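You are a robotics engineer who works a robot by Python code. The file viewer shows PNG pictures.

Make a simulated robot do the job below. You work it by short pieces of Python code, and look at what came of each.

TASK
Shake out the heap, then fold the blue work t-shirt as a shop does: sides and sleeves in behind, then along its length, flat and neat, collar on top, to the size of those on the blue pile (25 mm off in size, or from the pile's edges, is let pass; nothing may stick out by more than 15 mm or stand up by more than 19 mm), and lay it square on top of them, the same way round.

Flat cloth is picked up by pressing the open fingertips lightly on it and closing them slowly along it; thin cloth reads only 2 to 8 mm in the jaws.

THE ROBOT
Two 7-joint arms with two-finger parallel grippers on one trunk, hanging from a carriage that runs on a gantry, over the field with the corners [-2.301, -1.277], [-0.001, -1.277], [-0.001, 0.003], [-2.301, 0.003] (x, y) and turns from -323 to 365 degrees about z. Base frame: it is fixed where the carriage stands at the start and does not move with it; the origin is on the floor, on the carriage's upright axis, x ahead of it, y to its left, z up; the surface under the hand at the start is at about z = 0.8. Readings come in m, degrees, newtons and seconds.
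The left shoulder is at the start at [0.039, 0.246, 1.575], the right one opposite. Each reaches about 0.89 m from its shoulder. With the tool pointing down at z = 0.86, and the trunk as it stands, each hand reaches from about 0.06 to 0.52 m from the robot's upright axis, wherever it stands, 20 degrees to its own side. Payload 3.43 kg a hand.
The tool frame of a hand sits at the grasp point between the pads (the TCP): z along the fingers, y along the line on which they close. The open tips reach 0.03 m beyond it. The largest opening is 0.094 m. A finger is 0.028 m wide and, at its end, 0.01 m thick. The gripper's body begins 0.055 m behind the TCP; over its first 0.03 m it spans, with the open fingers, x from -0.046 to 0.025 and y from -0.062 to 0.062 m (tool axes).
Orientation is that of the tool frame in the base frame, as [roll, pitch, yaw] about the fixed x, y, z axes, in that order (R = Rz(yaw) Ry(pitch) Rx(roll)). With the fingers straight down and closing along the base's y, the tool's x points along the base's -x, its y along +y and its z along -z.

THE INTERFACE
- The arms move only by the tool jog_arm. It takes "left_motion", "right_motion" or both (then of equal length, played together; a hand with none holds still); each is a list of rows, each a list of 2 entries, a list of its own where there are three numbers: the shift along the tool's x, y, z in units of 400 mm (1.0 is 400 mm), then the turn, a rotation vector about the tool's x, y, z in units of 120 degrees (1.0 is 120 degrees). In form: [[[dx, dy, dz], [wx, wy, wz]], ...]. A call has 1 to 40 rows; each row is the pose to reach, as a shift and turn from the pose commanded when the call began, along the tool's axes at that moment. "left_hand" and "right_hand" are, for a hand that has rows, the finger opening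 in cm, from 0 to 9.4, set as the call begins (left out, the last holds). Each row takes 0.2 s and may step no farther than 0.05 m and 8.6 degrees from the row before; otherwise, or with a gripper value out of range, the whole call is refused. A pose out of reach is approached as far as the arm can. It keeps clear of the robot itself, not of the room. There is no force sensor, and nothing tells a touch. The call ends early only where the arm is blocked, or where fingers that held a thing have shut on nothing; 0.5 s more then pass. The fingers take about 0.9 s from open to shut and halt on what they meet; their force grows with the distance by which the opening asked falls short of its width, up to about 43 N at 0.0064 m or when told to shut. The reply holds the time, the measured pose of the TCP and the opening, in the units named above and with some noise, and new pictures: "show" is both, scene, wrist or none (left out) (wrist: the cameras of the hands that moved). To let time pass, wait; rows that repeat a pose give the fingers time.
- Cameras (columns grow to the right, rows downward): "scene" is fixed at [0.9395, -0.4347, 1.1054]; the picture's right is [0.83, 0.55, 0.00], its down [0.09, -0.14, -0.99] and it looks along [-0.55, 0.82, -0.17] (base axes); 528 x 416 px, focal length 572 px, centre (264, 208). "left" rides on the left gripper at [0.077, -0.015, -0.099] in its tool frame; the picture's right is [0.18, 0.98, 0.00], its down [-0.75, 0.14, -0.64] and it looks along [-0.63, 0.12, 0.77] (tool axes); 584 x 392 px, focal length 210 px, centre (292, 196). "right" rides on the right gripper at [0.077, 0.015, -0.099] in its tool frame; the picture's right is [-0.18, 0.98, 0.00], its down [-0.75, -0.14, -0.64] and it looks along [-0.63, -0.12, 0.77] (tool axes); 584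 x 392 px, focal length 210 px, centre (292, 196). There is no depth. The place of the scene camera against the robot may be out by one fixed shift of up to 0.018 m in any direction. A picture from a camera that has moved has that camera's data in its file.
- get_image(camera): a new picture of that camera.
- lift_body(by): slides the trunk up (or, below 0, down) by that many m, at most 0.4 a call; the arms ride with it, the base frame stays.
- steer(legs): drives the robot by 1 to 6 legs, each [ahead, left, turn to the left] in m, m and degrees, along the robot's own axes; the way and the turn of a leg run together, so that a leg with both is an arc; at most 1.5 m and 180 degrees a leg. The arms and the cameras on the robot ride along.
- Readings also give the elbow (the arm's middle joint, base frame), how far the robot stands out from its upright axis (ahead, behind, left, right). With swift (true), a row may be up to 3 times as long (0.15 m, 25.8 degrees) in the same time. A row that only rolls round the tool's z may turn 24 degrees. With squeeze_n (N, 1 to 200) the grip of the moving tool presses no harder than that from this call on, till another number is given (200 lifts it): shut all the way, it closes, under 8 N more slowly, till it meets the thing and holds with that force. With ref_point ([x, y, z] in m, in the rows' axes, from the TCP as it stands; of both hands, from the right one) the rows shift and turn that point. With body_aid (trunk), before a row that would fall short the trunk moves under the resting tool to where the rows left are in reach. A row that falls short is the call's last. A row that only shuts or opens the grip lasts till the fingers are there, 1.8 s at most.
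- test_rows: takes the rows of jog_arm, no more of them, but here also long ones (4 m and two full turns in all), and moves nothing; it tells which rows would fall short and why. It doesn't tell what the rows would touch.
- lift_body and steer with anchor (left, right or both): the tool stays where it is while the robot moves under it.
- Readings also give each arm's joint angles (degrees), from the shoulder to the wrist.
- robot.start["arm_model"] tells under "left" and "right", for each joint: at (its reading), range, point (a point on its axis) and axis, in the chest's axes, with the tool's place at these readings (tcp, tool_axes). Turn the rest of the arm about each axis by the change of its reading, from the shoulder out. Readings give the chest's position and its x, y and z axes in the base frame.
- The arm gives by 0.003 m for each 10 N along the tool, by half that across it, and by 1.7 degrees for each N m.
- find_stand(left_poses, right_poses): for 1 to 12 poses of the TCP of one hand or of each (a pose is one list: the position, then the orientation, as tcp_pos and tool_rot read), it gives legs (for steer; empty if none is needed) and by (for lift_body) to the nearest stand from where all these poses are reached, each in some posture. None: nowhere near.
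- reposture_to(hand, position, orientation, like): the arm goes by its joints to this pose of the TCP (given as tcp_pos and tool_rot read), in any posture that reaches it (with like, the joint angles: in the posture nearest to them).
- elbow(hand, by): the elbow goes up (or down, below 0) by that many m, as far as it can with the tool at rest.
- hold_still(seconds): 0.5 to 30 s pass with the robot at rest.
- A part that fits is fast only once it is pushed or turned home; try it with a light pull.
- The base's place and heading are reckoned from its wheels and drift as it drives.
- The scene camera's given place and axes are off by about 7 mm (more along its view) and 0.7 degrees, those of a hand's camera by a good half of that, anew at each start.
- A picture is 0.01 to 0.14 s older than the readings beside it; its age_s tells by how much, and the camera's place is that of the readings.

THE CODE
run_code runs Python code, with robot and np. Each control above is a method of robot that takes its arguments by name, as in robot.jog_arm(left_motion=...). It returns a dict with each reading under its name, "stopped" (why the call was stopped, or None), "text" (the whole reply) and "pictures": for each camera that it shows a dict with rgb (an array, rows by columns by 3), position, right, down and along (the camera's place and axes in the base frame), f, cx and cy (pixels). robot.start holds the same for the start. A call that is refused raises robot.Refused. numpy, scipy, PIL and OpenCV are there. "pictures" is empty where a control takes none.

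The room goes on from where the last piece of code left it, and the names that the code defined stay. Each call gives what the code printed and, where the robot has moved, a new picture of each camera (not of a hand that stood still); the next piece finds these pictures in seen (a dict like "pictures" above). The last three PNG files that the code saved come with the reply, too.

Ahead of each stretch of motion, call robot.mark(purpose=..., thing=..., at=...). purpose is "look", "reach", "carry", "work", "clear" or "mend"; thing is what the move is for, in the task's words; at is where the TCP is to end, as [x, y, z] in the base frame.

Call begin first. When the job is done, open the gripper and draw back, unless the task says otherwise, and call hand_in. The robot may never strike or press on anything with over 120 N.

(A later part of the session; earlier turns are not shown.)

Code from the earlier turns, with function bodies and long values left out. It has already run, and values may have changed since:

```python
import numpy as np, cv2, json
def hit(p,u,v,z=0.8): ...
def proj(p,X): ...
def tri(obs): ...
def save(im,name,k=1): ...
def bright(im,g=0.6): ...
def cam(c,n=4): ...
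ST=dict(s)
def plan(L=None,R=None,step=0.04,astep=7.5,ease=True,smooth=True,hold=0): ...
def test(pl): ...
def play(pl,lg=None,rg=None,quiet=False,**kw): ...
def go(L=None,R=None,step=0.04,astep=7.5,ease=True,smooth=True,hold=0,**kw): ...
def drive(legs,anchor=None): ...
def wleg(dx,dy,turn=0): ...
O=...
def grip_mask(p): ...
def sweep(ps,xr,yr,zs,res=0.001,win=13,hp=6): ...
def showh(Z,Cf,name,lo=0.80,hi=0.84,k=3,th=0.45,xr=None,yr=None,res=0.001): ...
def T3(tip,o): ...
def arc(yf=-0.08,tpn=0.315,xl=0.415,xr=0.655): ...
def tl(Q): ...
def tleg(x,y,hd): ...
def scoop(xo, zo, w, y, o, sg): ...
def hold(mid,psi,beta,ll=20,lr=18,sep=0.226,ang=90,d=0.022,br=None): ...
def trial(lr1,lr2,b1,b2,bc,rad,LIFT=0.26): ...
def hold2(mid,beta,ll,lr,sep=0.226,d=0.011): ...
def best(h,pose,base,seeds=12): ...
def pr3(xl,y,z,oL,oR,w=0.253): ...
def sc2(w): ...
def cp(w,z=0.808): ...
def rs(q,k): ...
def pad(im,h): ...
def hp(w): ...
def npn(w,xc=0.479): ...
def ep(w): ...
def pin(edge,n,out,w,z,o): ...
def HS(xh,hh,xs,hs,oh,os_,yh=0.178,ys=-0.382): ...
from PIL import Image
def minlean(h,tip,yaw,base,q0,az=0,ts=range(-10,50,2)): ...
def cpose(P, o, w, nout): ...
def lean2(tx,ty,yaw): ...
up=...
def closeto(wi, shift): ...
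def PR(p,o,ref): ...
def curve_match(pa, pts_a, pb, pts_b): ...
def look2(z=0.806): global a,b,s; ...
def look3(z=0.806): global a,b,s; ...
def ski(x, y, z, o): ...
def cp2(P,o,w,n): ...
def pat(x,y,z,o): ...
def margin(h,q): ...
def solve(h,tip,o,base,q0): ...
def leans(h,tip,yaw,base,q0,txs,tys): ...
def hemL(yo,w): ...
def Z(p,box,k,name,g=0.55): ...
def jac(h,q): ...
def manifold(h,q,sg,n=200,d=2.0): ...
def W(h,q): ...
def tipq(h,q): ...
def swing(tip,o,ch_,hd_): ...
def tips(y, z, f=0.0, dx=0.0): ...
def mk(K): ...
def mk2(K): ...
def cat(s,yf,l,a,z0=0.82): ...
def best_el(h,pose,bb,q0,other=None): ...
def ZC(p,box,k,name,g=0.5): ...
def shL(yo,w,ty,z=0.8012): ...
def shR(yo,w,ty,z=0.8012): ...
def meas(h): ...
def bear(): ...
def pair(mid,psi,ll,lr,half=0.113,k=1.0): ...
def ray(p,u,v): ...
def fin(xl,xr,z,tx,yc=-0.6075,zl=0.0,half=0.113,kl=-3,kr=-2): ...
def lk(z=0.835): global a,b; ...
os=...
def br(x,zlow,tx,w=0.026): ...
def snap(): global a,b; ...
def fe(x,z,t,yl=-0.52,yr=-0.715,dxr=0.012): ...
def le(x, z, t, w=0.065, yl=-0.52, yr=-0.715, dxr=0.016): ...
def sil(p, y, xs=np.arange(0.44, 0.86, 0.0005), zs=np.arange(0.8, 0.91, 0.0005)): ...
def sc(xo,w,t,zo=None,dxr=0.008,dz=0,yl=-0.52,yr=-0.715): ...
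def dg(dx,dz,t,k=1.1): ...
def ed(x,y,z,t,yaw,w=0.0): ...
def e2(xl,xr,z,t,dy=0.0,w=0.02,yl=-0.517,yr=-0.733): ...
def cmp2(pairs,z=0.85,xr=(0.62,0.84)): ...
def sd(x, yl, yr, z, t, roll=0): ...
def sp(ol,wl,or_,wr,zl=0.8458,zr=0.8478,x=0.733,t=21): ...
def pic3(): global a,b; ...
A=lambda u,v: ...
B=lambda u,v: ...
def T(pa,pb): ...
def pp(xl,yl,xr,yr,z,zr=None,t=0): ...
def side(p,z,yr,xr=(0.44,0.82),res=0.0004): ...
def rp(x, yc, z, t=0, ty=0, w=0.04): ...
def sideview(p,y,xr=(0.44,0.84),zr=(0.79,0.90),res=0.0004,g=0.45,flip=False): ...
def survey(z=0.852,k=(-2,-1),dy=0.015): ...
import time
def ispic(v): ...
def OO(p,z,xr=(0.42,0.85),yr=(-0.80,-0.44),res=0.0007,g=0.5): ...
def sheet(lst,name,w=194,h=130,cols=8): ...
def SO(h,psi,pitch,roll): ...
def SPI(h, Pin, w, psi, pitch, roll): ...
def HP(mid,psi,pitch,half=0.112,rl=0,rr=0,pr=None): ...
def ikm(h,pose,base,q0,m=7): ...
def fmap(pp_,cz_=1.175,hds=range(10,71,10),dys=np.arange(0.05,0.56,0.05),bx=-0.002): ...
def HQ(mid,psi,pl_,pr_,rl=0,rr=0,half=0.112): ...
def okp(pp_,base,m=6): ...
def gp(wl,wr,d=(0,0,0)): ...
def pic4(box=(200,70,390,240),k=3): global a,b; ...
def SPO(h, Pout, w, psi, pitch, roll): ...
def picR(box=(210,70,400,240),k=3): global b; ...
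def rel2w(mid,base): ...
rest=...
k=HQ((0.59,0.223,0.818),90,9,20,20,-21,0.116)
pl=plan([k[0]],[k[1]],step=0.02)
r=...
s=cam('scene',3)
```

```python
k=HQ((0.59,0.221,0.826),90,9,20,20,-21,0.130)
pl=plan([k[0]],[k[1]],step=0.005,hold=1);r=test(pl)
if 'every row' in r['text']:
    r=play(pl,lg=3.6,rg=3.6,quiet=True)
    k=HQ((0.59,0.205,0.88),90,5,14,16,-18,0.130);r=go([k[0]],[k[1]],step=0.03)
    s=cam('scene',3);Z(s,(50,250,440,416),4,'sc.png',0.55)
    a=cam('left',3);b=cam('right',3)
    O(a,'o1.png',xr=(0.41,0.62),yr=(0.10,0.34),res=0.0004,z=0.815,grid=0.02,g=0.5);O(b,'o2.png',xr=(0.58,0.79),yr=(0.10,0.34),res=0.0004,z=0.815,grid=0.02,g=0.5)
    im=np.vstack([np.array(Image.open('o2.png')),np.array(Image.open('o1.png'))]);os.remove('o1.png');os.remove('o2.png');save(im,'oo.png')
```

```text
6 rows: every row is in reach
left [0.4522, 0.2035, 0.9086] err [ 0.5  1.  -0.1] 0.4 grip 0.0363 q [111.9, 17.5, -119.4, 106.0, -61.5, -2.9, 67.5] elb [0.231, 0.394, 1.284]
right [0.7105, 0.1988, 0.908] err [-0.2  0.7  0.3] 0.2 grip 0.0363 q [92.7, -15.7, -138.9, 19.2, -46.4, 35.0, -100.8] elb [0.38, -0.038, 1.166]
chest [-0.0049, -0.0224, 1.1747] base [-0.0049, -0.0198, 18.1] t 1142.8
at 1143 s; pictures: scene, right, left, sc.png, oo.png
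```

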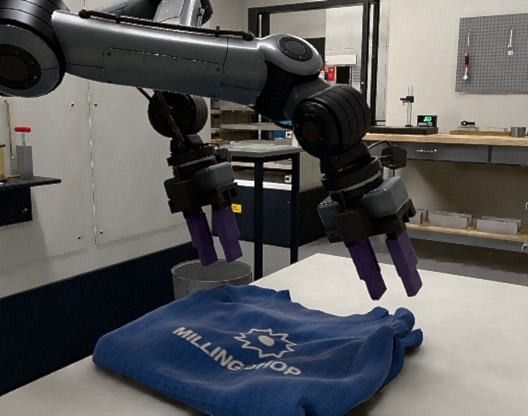

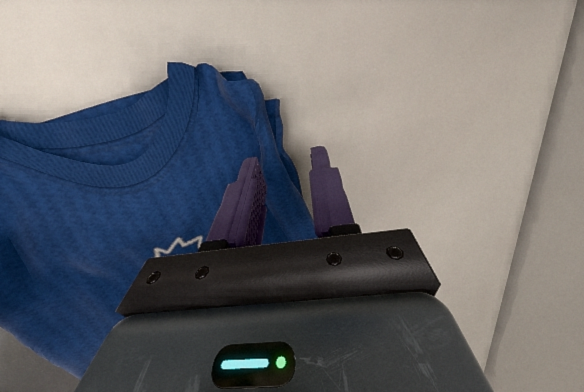

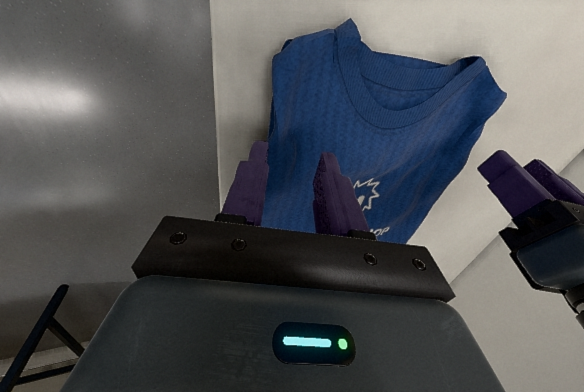

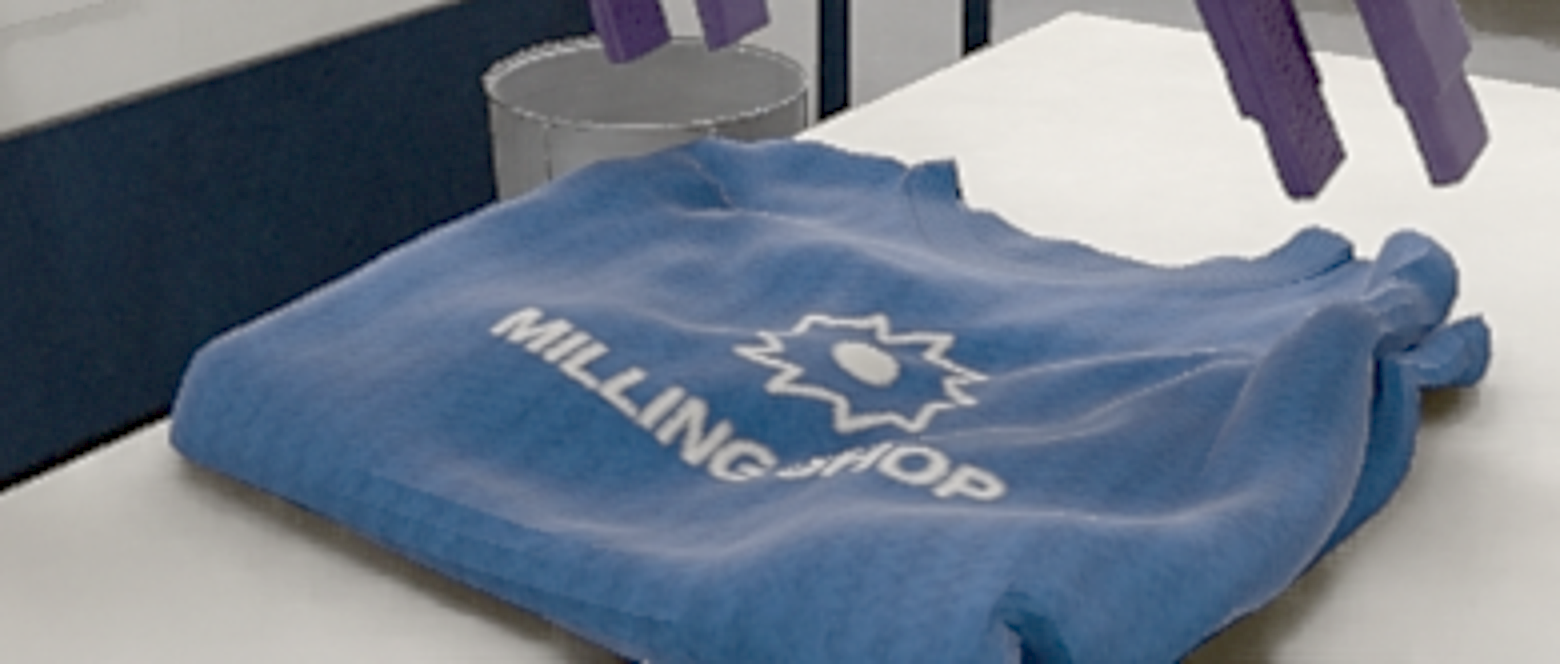

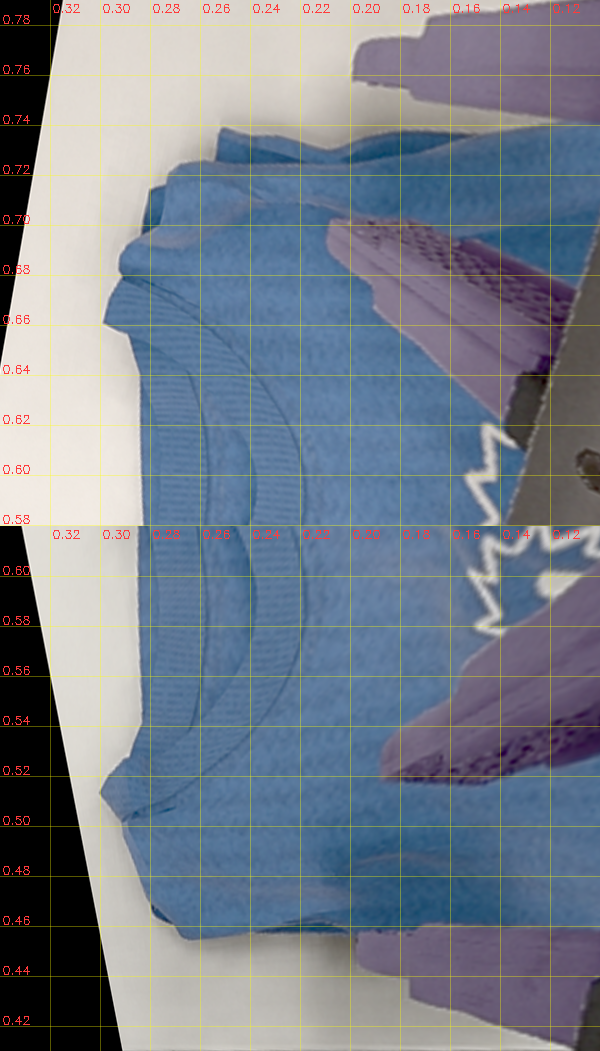

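```python
a=cam('left',6);b=cam('right',6);s=cam('scene',6)
ZC(a,(245,10,375,150),6,'z1.png');ZC(b,(160,45,310,185),6,'z2.png')
im=np.hstack([np.array(Image.open('z1.png')),np.array(Image.open('z2.png'))]);os.remove('z1.png');os.remove('z2.png');save(im,'p.png')
ZC(s,(340,290,440,400),8,'z1.png');ZC(s,(170,260,290,370),8,'z2.png')
im=np.hstack([np.array(Image.open('z2.png')),np.array(Image.open('z1.png'))]);os.remove('z1.png');os.remove('z2.png');save(im,'p2.png')
print(a['position'],b['position'])
```

```text
[0.411 0.274 1.007] [0.696 0.253 1.024]
at 1143 s; pictures: p.png, p2.png
```

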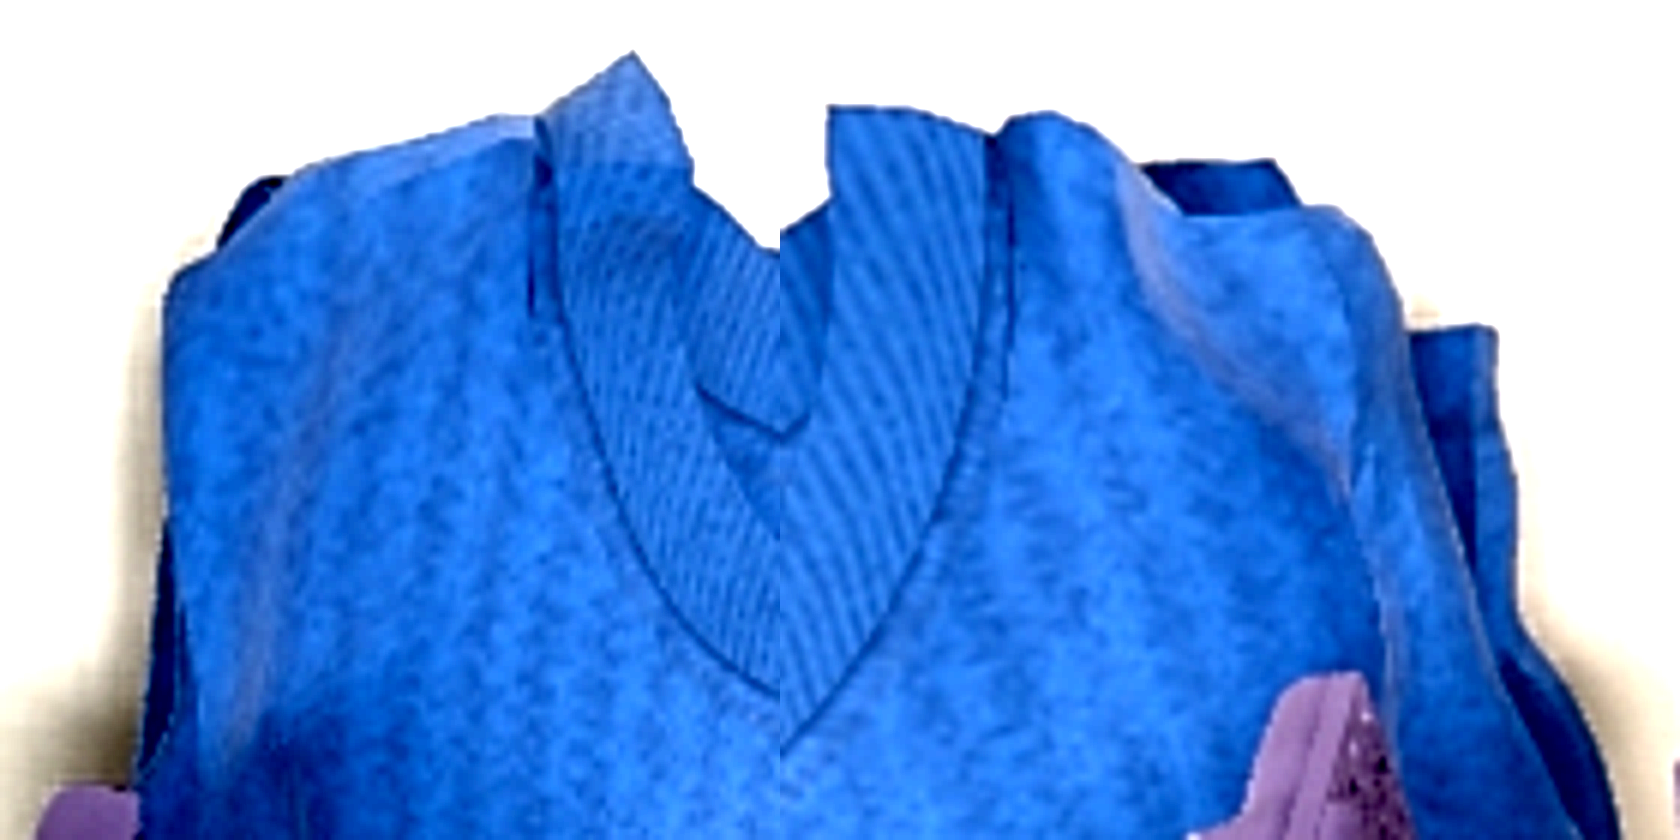

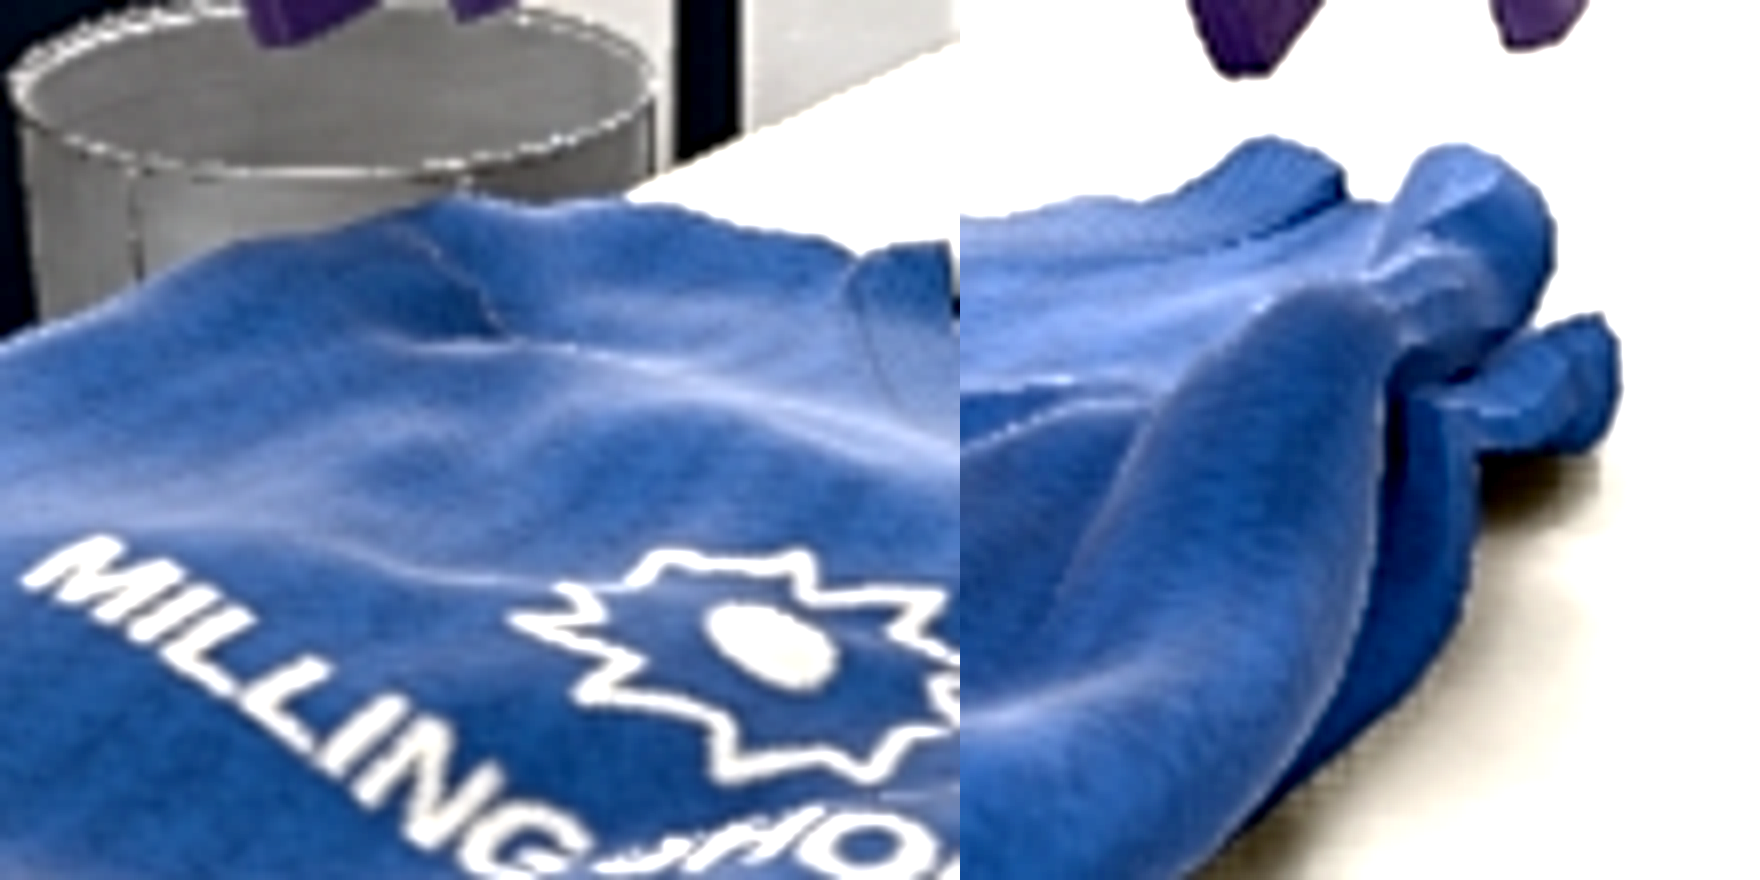

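```python
print('far sh',tri([(s,403,309.5),(b,249,80)]));print('far hem',tri([(s,420,329.8),(b,279,99.7)]))
print('far collar tip',tri([(s,379,307.5),(b,168.5,62.5),(a,483,58)]))
print('near sh',tri([(s,250,285.3),(a,275,55)]));print('near tip',tri([(s,288.5,290.3),(a,350.5,18.7)]))
for bb in((-0.002,0,25,1.175),(-0.002,0,30,1.175),(-0.002,0,35,1.175),(-0.002,0,40,1.175),(-0.002,0,35,1.12)):
    print(bb,[okp((T3((0.462,0.25,0.825),SO('left',90,pl_,rl)),T3((0.71,0.258,0.826),SO('right',90,pr_,rr))),bb) for pl_,pr_,rl,rr in((0,0,10,-10),(0,10,10,-15),(0,15,10,-15),(0,20,10,-20),(-15,0,10,-20),(-15,-10,10,-25),(-25,-20,10,-35))])
```

```text
far sh (array([0.711, 0.269, 0.839]), [array([ 3.5, -0.2]), array([-4.5,  3.8])])
far hem (array([0.736, 0.251, 0.823]), [array([ 0.7, -0.1]), array([-0.8,  0.6])])
far collar tip (array([0.663, 0.296, 0.824]), [array([ 0. , -0.2]), array([0.4, 0.5]), array([-0. , -0.3])])
near sh (array([0.458, 0.271, 0.825]), [array([-3.1,  0.6]), array([ 5.7, -3.7])])
near tip (array([0.513, 0.301, 0.819]), [array([-1.1,  0.6]), array([ 2.4, -1.5])])
(-0.002, 0, 25, 1.175) ['r', 'r', '8', '9', 'r', 'r', 'r']
(-0.002, 0, 30, 1.175) ['r', '8', '9', '9', 'r', 'r', 'r']
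(-0.002, 0, 35, 1.175) ['r', '9', '10', '10', '7', 'r', 'r']
(-0.002, 0, 40, 1.175) ['7', '10', '11', '10', '8', '4', 'r']
(-0.002, 0, 35, 1.12) ['r', '9', '10', '9', '7', 'r', 'r']
at 1143 s; pictures: none, as the robot has not moved
```

```python
robot.mark(purpose='mend',thing='blue work t-shirt (open the length fold)',at=[0.462,0.258,0.845])
r=drive([tleg(-0.004,-0.004,38)],anchor='both');print(r.get('stopped'))
oL2,oR2=SO('left',90,-6,4),SO('right',90,4,-10)
kl=T3((0.463,0.258,0.852),oL2);kr=T3((0.711,0.262,0.862),oR2)
pl=plan([kl],[kr],step=0.025);r=test(pl)
r2_=test(plan([kl,up(kl,(0,0,-0.037))],[kr,up(kr,(0,0,-0.042))]))
if 'every row' in r['text'] and 'every row' in r2_['text']:
    r=play(pl,lg=4.0,rg=3.8);bear()
    def pic5(k=4):
        global a,b,s
        a=cam('left',3);b=cam('right',3);s=cam('scene',3);ZC(a,(225,80,375,220),k,'z1.png');ZC(b,(209,80,359,220),k,'z2.png')
        im=np.hstack([np.array(Image.open('z1.png')),np.array(Image.open('z2.png'))]);os.remove('z1.png');os.remove('z2.png');return im
    save(pic5(),'p.png');Z(s,(170,240,450,380),5,'sc.png',0.55)
```

```text
left [0.4513, 0.2049, 0.9083] err [0. 0. 0.] 0.0 grip 0.0363 q [108.8, -7.8, -114.6, 85.9, -59.4, 4.3, 56.7] elb [0.171, 0.35, 1.268]
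right [0.7091, 0.2014, 0.9075] err [0. 0. 0.] 0.0 grip 0.0363 q [104.0, 30.9, -121.7, 71.1, -53.7, 3.3, -96.3] elb [0.508, -0.109, 1.232]
chest [-0.0042, -0.0074, 1.1739] base [-0.004, -0.0093, 38.2] t 1146.4
None
4 rows: every row is in reach
5 rows: every row is in reach
left [0.4608, 0.2614, 0.8819] err [-0.1  0.3  0.1] 0.1 grip 0.0405 q [103.0, -5.8, -118.4, 68.8, -58.7, 24.6, 41.0] elb [0.171, 0.366, 1.234]
right [0.7058, 0.26, 0.8916] err [0.  0.1 0.1] 0.3 grip 0.0363 q [95.3, 3.0, -133.8, 27.6, -63.1, 32.5, -106.7] elb [0.444, 0.039, 1.184]
chest [-0.004, -0.0075, 1.1739] base [-0.004, -0.0093, 38.2] t 1147.6
left rot err [-0.1  -0.1   0.01] tips [array([0.443, 0.258, 0.851]), array([0.483, 0.258, 0.854])]
right rot err [-0.1   0.1  -0.29] tips [array([0.693, 0.262, 0.859]), array([0.729, 0.262, 0.865])]
at 1148 s; pictures: scene, right, left, p.png, sc.png
```

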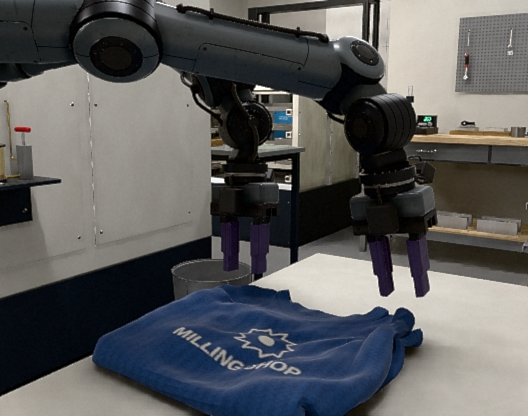

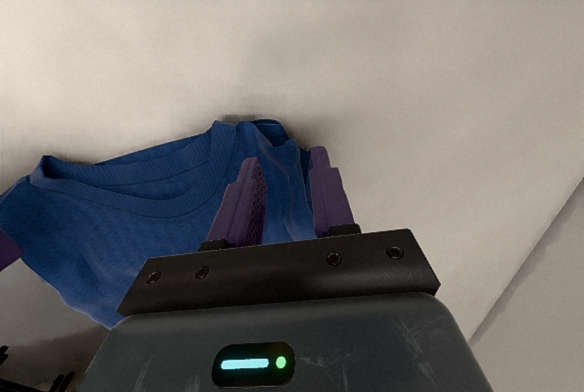

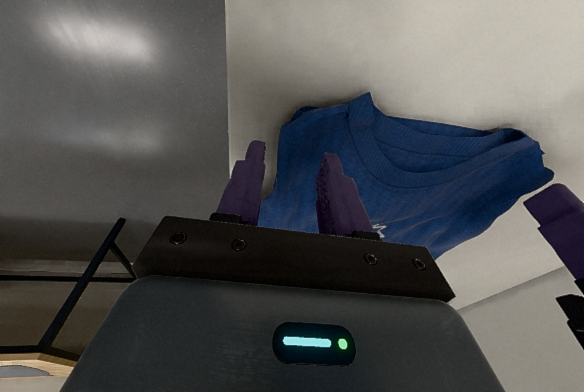

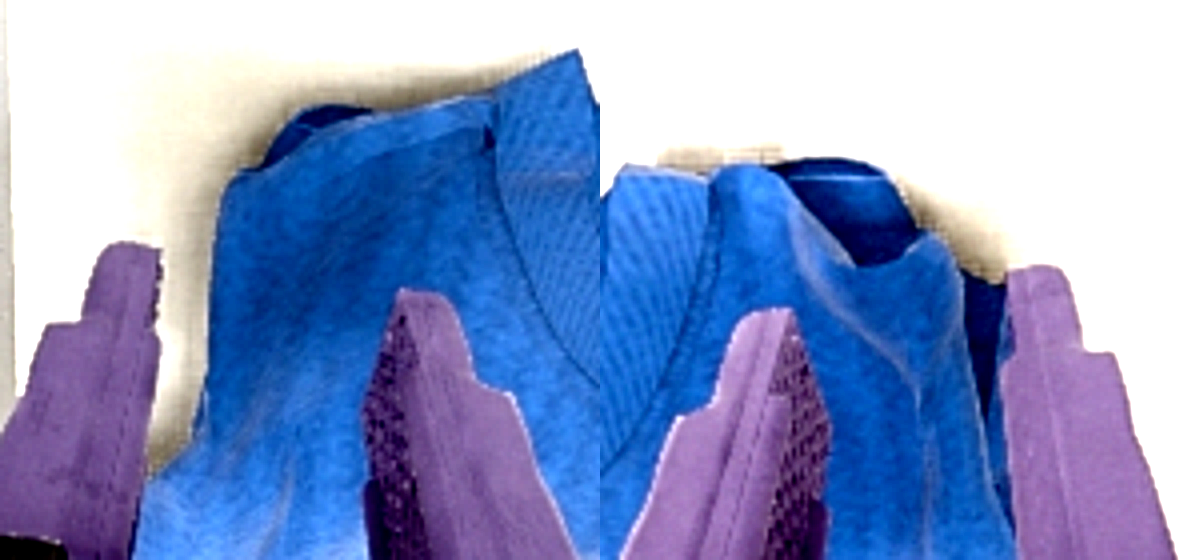

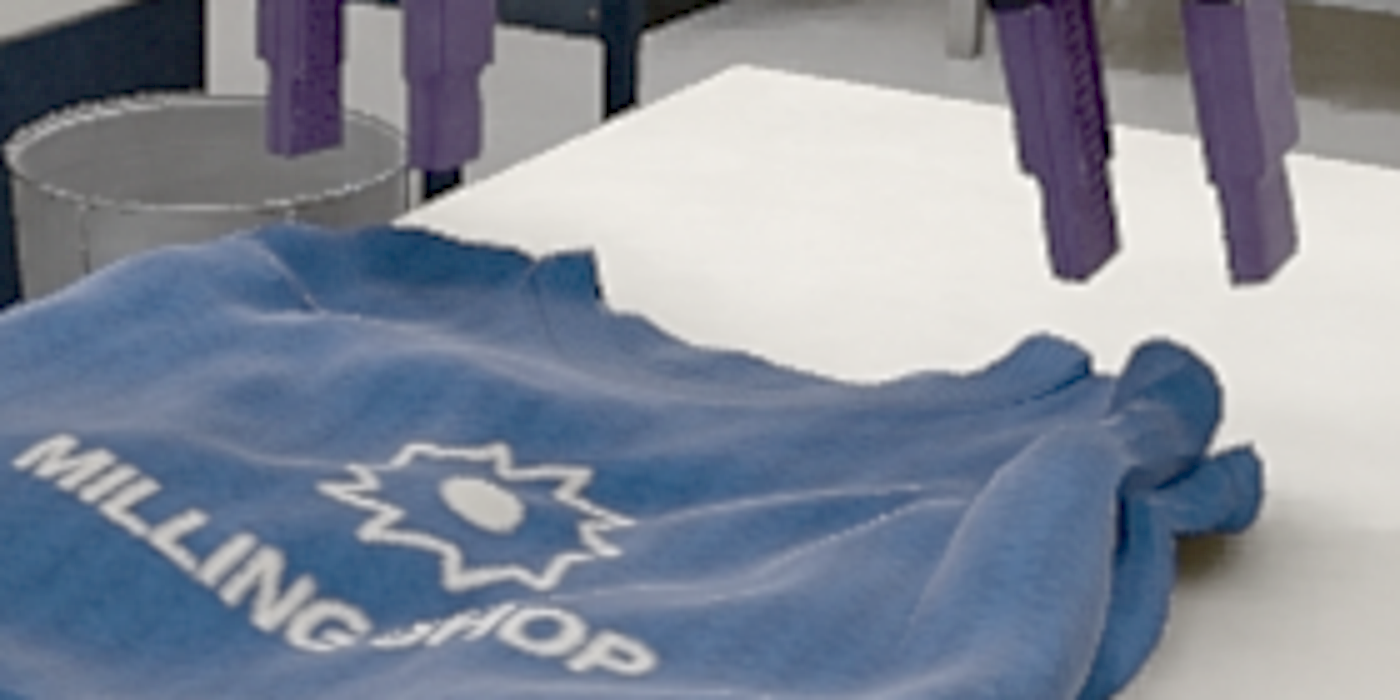

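```python
oR2=SO('right',90,6,-11)
kl=T3((0.464,0.256,0.8165),oL2);kr=T3((0.709,0.259,0.8245),oR2)
r=go([kl],[kr],step=0.014,quiet=True);bear();i0=pic5(3)
kl=T3((0.470,0.256,0.8155),oL2);kr=T3((0.705,0.259,0.823),oR2)
r=go([kl],[kr],step=0.003,ease=False,hold=3,lg=0,rg=0,squeeze_n=20,quiet=True);bear();i1=pic5(3)
kl=T3((0.470,0.250,0.85),SO('left',90,0,6));kr=T3((0.705,0.253,0.855),SO('right',90,12,-12))
r=go([kl],[kr],step=0.015);i2=pic5(3)
save(np.vstack([i0,i1,i2]),'p.png');Z(s,(170,240,450,380),5,'sc.png',0.55)
```

```text
left rot err [-0.   -0.1   0.01] tips [array([0.444, 0.256, 0.815]), array([0.484, 0.256, 0.818])]
right rot err [ 0.  -0.   0.1] tips [array([0.691, 0.259, 0.821]), array([0.727, 0.259, 0.828])]
left rot err [-0.   -0.1   0.01] tips [array([0.463, 0.256, 0.816]), array([0.476, 0.256, 0.817])]
right rot err [-0.  -0.   0.1] tips [array([0.701, 0.259, 0.823]), array([0.709, 0.259, 0.824])]
left [0.4668, 0.2506, 0.8799] err [-0.1  0.6  0.1] 0.2 grip 0.0046 q [103.5, -9.1, -118.4, 69.3, -60.6, 18.9, 43.5] elb [0.179, 0.349, 1.236]
right [0.6985, 0.2475, 0.8842] err [-0.3  0.6  0.5] 0.1 grip 0.004 q [98.3, 20.1, -120.0, 54.2, -56.8, 13.1, -100.1] elb [0.492, -0.045, 1.206]
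chest [-0.0042, -0.0071, 1.1739] base [-0.004, -0.0092, 38.2] t 1152.5
at 1153 s; pictures: scene, right, left, p.png, sc.png
```

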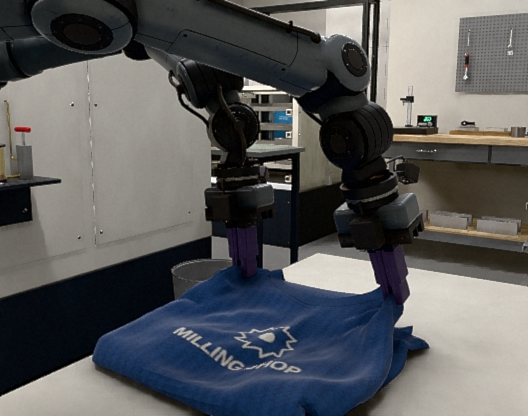

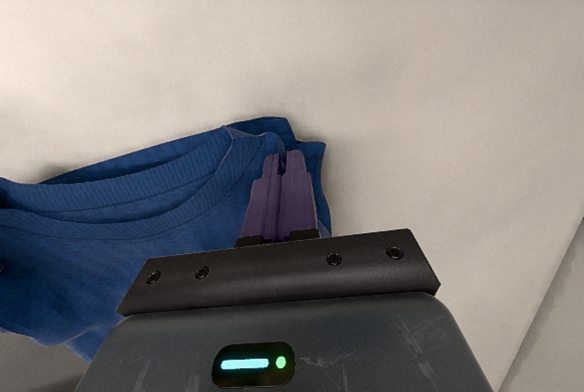

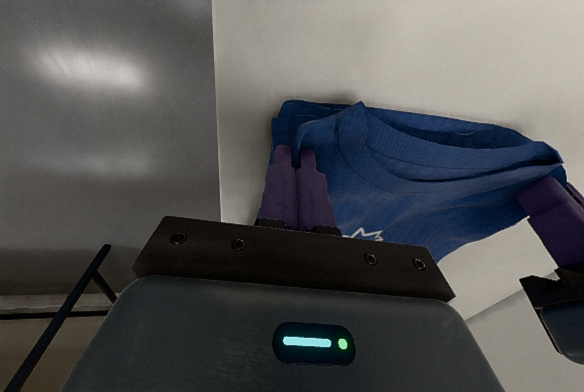

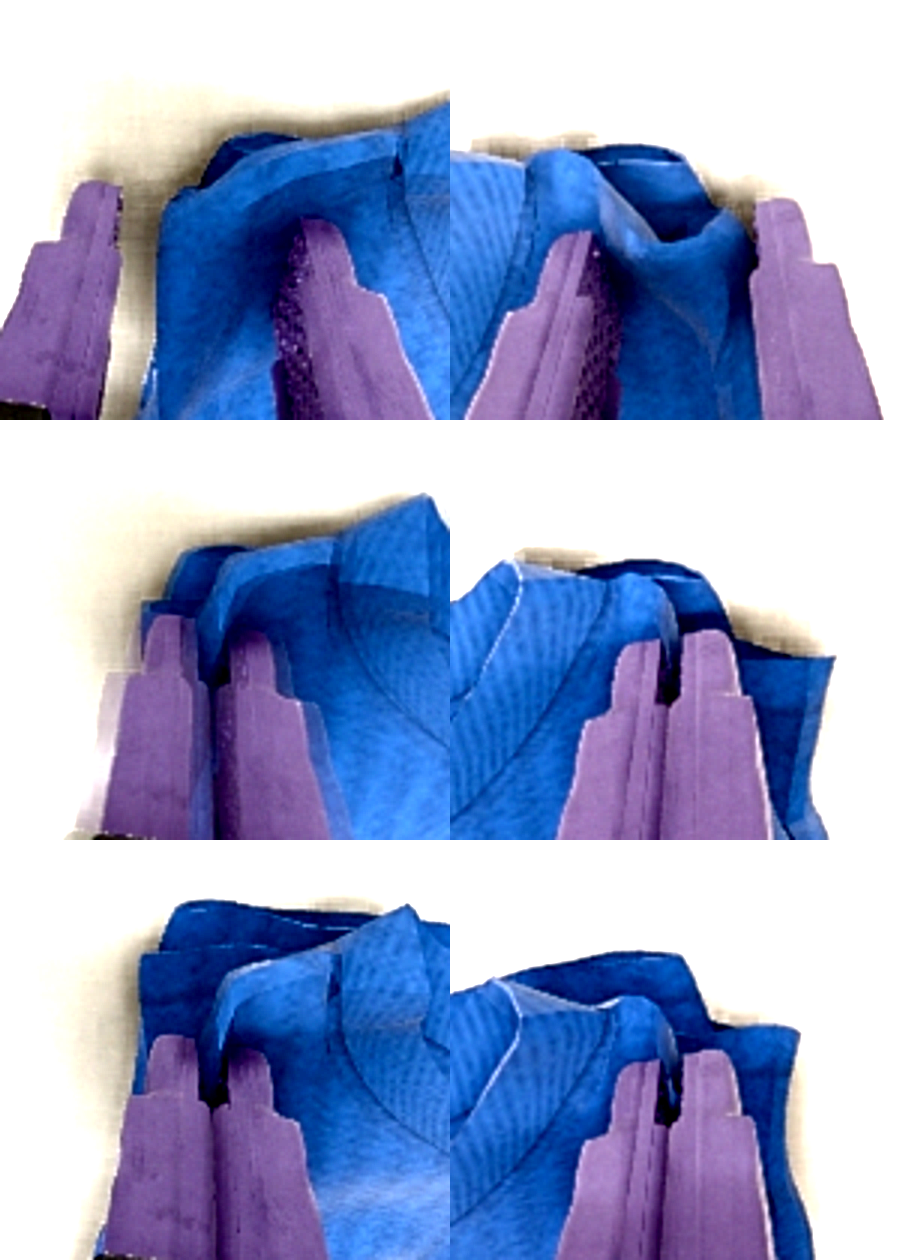

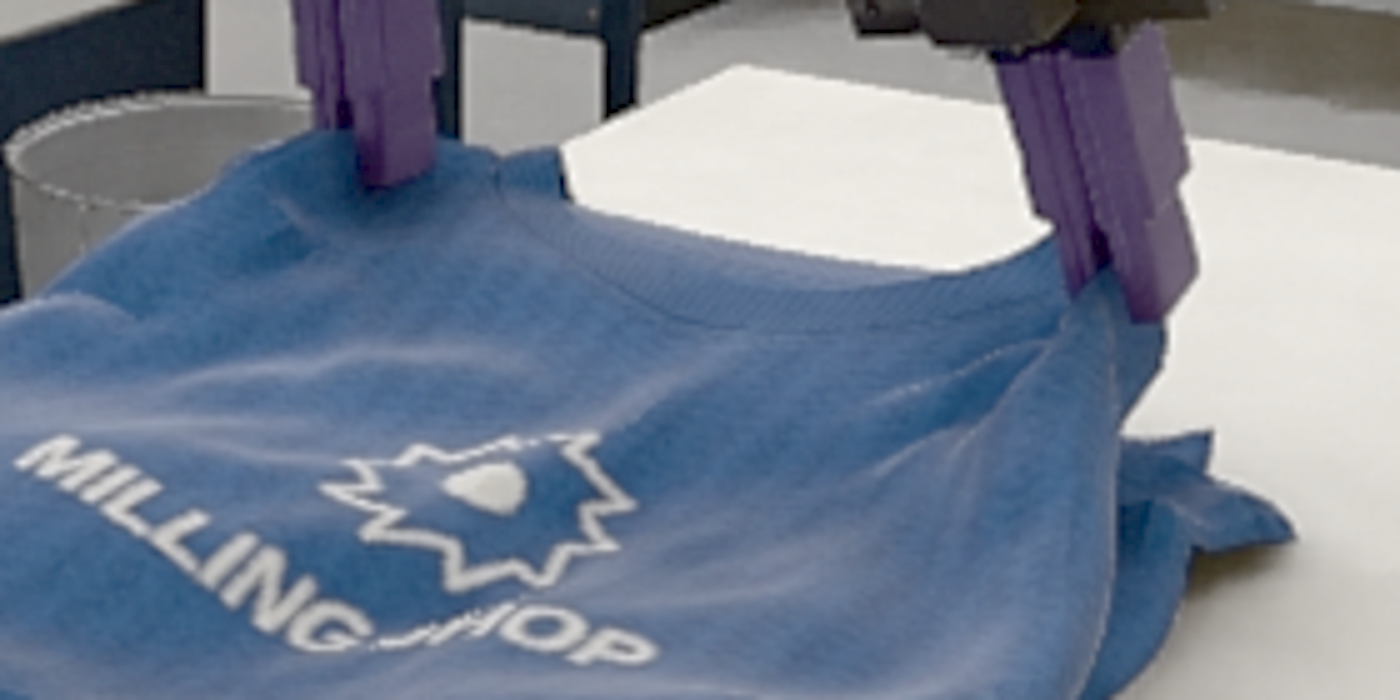

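```python
QL0=np.array(ST['left_joint angles']);QR0=np.array(ST['right_joint angles'])
t0=time.time()
for cz_ in(1.175,1.08):
  for hd_ in(20,30,38,48):
    for dy_ in(0.2,0.28,0.36,0.44):
        print(cz_,hd_,dy_,[[okp(HQ((0.588,-0.32,0.84),90,p_,p_,rl,rr,0.1175),(-0.003,-0.32-dy_,hd_,cz_)) for p_ in(25,40,55)] for rl,rr in((10,-12),(25,-15),(35,-25))])
print(time.time()-t0)
```

```text
1.175 20 0.2 [['6', 'l', 'l'], ['11', 'l', 'l'], ['12', 'l', 'l']]
1.175 20 0.28 [['r', '5', 'l'], ['r', '10', 'l'], ['11', '12', 'l']]
1.175 20 0.36 [['r', 'r', 'lr'], ['r', 'r', 'lr'], ['r', 'r', 'l']]
1.175 20 0.44 [['r', 'r', 'lr'], ['r', 'r', 'lr'], ['r', 'r', 'r']]
1.175 30 0.2 [['l', 'l', 'l'], ['14', 'l', 'l'], ['12', 'l', 'l']]
1.175 30 0.28 [['7', 'l', 'l'], ['13', '14', 'l'], ['12', '12', 'l']]
1.175 30 0.36 [['r', '6', 'l'], ['r', '12', 'l'], ['12', '12', '12']]
1.175 30 0.44 [['r', 'r', 'lr'], ['r', 'r', 'r'], ['r', 'r', 'r']]
1.175 38 0.2 [['l', 'l', 'l'], ['14', 'l', 'l'], ['12', 'l', 'l']]
1.175 38 0.28 [['9', 'l', 'l'], ['14', 'l', 'l'], ['12', '12', 'l']]
1.175 38 0.36 [['7', 'l', 'l'], ['13', '14', 'l'], ['12', '12', '12']]
1.175 38 0.44 [['r', 'r', 'l'], ['r', 'r', '12'], ['r', '12', '12']]
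1.175 48 0.2 [['l', 'l', 'l'], ['l', '14', 'l'], ['12', '12', '12']]
1.175 48 0.28 [['l', 'l', 'l'], ['14', 'l', '14'], ['12', '12', '12']]
1.175 48 0.36 [['l', 'l', '11'], ['14', '14', '14'], ['12', '12', '12']]
1.175 48 0.44 [['r', '11', '11'], ['r', '14', '14'], ['12', '12', '12']]
1.08 20 0.2 [['7', 'l', 'l'], ['12', 'l', 'l'], ['12', '12', 'l']]
1.08 20 0.28 [['r', '7', 'l'], ['r', '12', 'l'], ['12', '12', 'l']]
1.08 20 0.36 [['r', 'r', 'l'], ['r', 'r', 'l'], ['r', '11', 'l']]
1.08 20 0.44 [['r', 'r', 'lr'], ['r', 'r', 'lr'], ['r', 'r', 'r']]
1.08 30 0.2 [['l', 'l', 'l'], ['14', 'l', 'l'], ['12', 'l', 'l']]
1.08 30 0.28 [['8', 'l', 'l'], ['13', '14', 'l'], ['12', '12', 'l']]
1.08 30 0.36 [['r', '7', 'l'], ['r', '13', '14'], ['12', '12', '12']]
1.08 30 0.44 [['r', 'r', 'lr'], ['r', 'r', '11'], ['r', 'r', '12']]
1.08 38 0.2 [['l', 'l', 'l'], ['14', 'l', 'l'], ['12', 'l', 'l']]
1.08 38 0.28 [['10', 'l', 'l'], ['14', 'l', 'l'], ['12', '12', 'l']]
1.08 38 0.36 [['7', 'l', 'l'], ['13', '14', 'l'], ['12', '12', '12']]
1.08 38 0.44 [['r', '6', 'l'], ['r', '13', '14'], ['r', '12', '12']]
1.08 48 0.2 [['l', 'l', 'l'], ['l', 'l', 'l'], ['l', 'l', '12']]
1.08 48 0.28 [['l', 'l', 'l'], ['14', 'l', 'l'], ['12', 'l', 'l']]
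1.08 48 0.36 [['l', 'l', 'l'], ['14', '14', 'l'], ['12', '12', '12']]
1.08 48 0.44 [['7', 'l', 'l'], ['13', '14', '14'], ['12', '12', '12']]
21.56511902809143
at 1153 s; pictures: none, as the robot has not moved
```

```python
XM=0.588;HF=0.1178
ks=[HQ((XM,0.232,0.905),90,10,18,16,-13,HF),HQ((XM,0.205,0.965),90,20,25,26,-15,HF)]
pl=plan([k[0] for k in ks],[k[1] for k in ks],step=0.025,astep=6);r=test(pl)
if 'every row' in r['text']:
    r=play(pl,quiet=True)
    r=drive([wleg(0,-0.24)]);bear()
```

```text
7 rows: every row is in reach
left [0.4589, -0.0448, 0.9902] err [0. 0. 0.] 0.0 grip 0.0046 q [120.8, -13.0, -112.1, 91.7, -66.8, -2.6, 61.9] elb [0.164, 0.065, 1.329]
right [0.6998, -0.048, 0.991] err [0. 0. 0.] 0.0 grip 0.004 q [109.1, 42.1, -112.8, 80.7, -55.0, 5.4, -96.6] elb [0.512, -0.417, 1.25]
chest [-0.0026, -0.2469, 1.1733] base [0.0008, -0.2482, 38.3] t 1156.6
left rot err [0. 0. 0.] tips [array([ 0.47 , -0.035,  0.964]), array([ 0.474, -0.036,  0.966])]
right rot err [0. 0. 0.] tips [array([ 0.706, -0.035,  0.964]), array([ 0.71 , -0.036,  0.965])]
at 1157 s; pictures: scene, right, left
```

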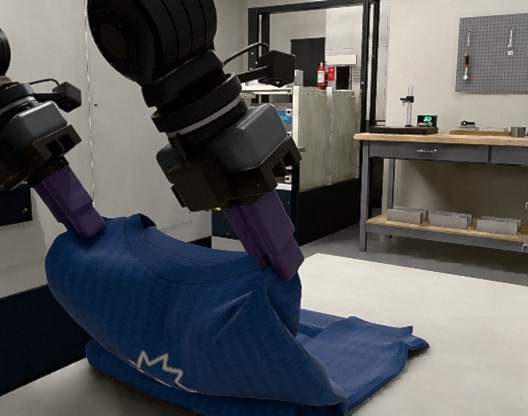

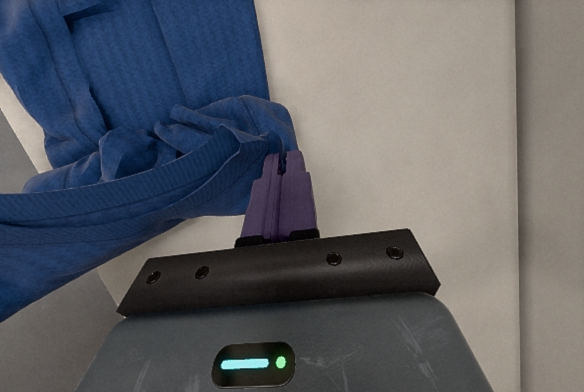

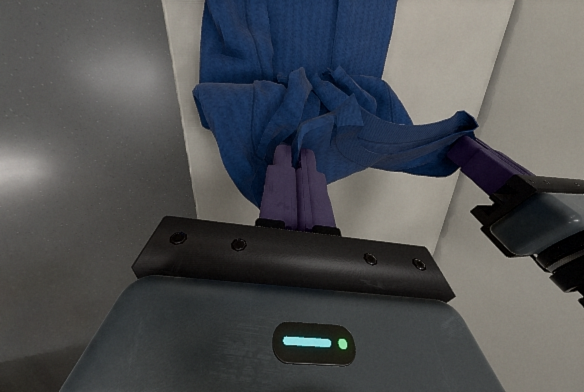

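```python
r=drive([tleg(-0.006,-0.385,44)],anchor='both');print(r.get('stopped'))
ks=[HQ((XM,-0.02,0.955),90,36,38,27,-16,HF),HQ((XM,-0.01,0.94),90,48,48,27,-17,HF)]
fin_=HQ((XM,-0.025,0.858),90,48,48,27,-17,HF)
pl=plan([k[0] for k in ks],[k[1] for k in ks],step=0.025,astep=6);r=test(pl)
r2_=test(plan([k[0] for k in ks]+[fin_[0]],[k[1] for k in ks]+[fin_[1]]))
if 'every row' in r['text']:
    r=play(pl,quiet=True)
    r=drive([wleg(0,-0.23)]);bear()
```

```text
left [0.4592, -0.0446, 0.99] err [0. 0. 0.] 0.0 grip 0.0046 q [118.5, -4.8, -118.6, 86.0, -56.7, -1.8, 43.9] elb [0.105, -0.009, 1.321]
right [0.6993, -0.0472, 0.9908] err [0. 0. 0.] 0.0 grip 0.004 q [104.9, 27.3, -112.9, 58.9, -54.9, 9.4, -95.5] elb [0.501, -0.414, 1.243]
chest [-0.0094, -0.3834, 1.1739] base [-0.0064, -0.3792, 43.8] t 1160.6
None
6 rows: every row is in reach
7 rows: every row is in reach
left [0.4561, -0.2589, 0.9581] err [0. 0. 0.] 0.0 grip 0.0046 q [113.1, -17.7, -124.4, 82.5, -72.0, -22.3, 46.1] elb [0.15, -0.294, 1.282]
right [0.6958, -0.2607, 0.9595] err [0. 0. 0.] 0.0 grip 0.004 q [94.6, 40.9, -106.7, 74.7, -28.5, -3.5, -92.7] elb [0.526, -0.715, 1.188]
chest [-0.0102, -0.6124, 1.1744] base [-0.013, -0.6102, 44.0] t 1164.5
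left rot err [0. 0. 0.] tips [array([ 0.468, -0.238,  0.94 ]), array([ 0.472, -0.24 ,  0.941])]
right rot err [0. 0. 0.] tips [array([ 0.703, -0.239,  0.94 ]), array([ 0.707, -0.24 ,  0.941])]
at 1165 s; pictures: scene, right, left
```

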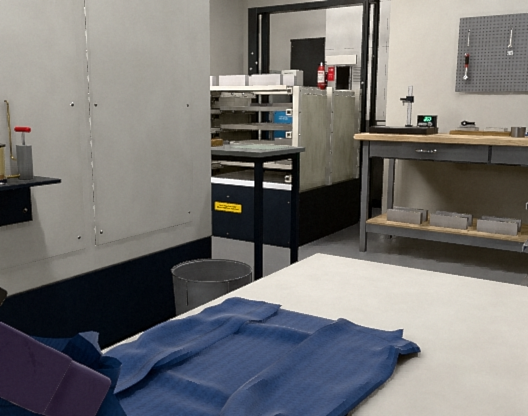

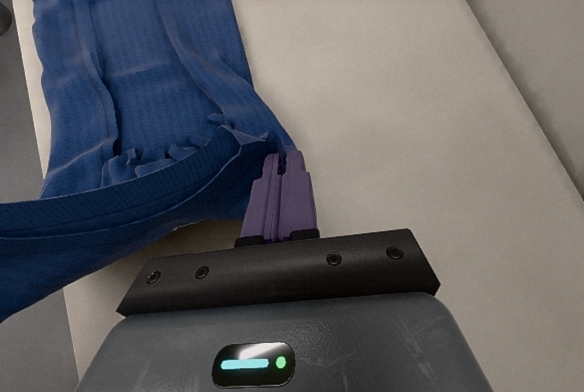

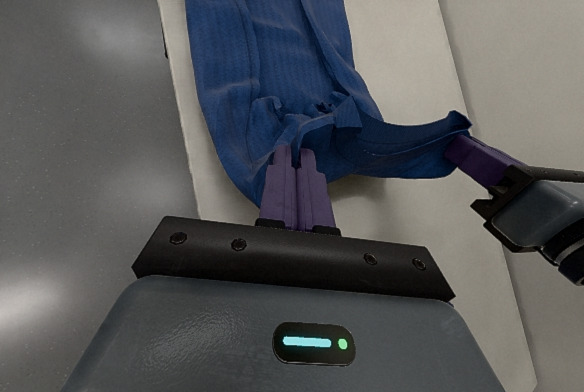

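```python
k=HQ((XM,-0.25,0.875),90,49,49,27,-17,HF)
pl=plan([k[0]],[k[1]],step=0.025);r=test(pl)
if 'every row' in r['text']:
    r=play(pl,quiet=True)
    r=drive([wleg(0,-0.07)]);bear()
    a=cam('left',3);b=cam('right',3);s=cam('scene',3)
    O(b,'ob.png',xr=(0.38,0.85),yr=(-0.45,0.35),res=0.0008,z=0.808,g=0.5)
```

```text
4 rows: every row is in reach
left [0.4567, -0.3426, 0.8922] err [0. 0. 0.] 0.0 grip 0.0046 q [101.2, -19.6, -124.3, 76.0, -74.6, -31.8, 44.7] elb [0.166, -0.364, 1.217]
right [0.6973, -0.3424, 0.894] err [0. 0. 0.] 0.0 grip 0.004 q [87.7, 41.3, -108.1, 73.0, -20.1, -4.1, -95.5] elb [0.526, -0.788, 1.154]
chest [-0.01, -0.6845, 1.1744] base [-0.0067, -0.6835, 43.9] t 1168.1
left rot err [0. 0. 0.] tips [array([ 0.468, -0.322,  0.874]), array([ 0.472, -0.323,  0.875])]
right rot err [0. 0. 0.] tips [array([ 0.704, -0.32 ,  0.875]), array([ 0.708, -0.321,  0.876])]
at 1168 s; pictures: scene, right, left, ob.png
```

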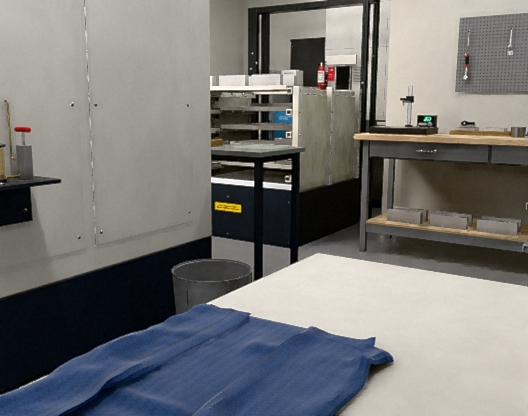

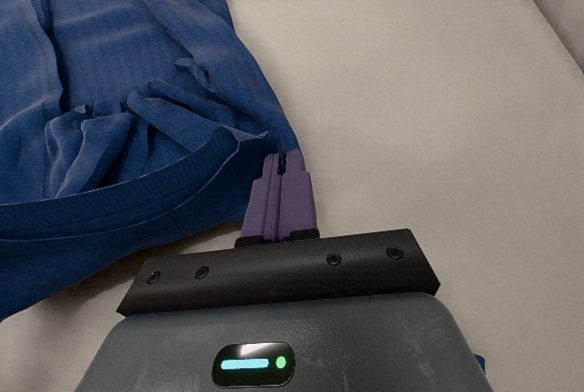

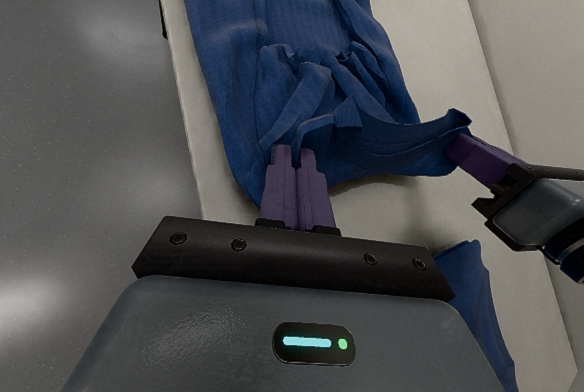

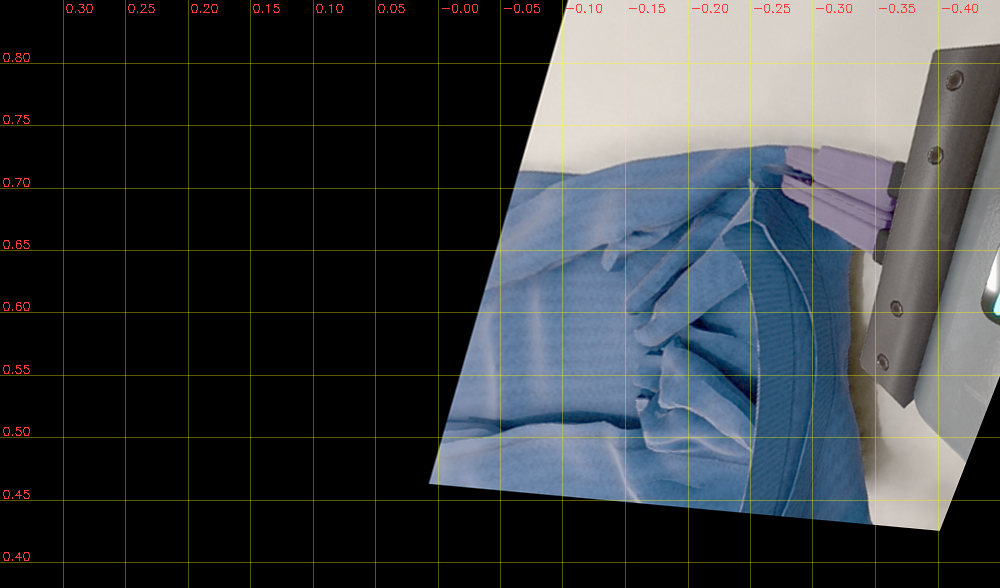

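```python
k=HQ((XM,-0.323,0.868),90,49,49,27,-17,HF+0.008)
pl=plan([k[0]],[k[1]],step=0.004,hold=1);r=test(pl)
if 'every row' in r['text']:
    r=play(pl,lg=3.5,rg=3.5,quiet=True)
    a=cam('left',2);b=cam('right',2);i0=np.hstack([bright(a['rgb'],0.6),bright(b['rgb'],0.6)])
    k=HQ((XM,-0.35,0.96),90,30,30,26,-15,HF+0.008)
    pl=plan([k[0]],[k[1]],step=0.03);r=test(pl)
    if 'every row' in r['text']: r=play(pl)
    save(i0,'p.png')
```

```text
5 rows: every row is in reach
5 rows: every row is in reach
left [0.4492, -0.3633, 0.9841] err [0.2 0.2 0.7] 0.1 grip 0.0345 q [112.5, -7.8, -111.1, 86.2, -71.4, -14.9, 43.4] elb [0.124, -0.317, 1.291]
right [0.7061, -0.3641, 0.9856] err [0.1 0.4 0.5] 0.2 grip 0.035 q [103.5, 34.3, -110.5, 65.7, -50.3, 6.2, -95.6] elb [0.515, -0.751, 1.233]
chest [-0.0099, -0.6841, 1.1748] base [-0.0067, -0.6837, 43.9] t 1171.1
at 1171 s; pictures: scene, right, left, p.png
```

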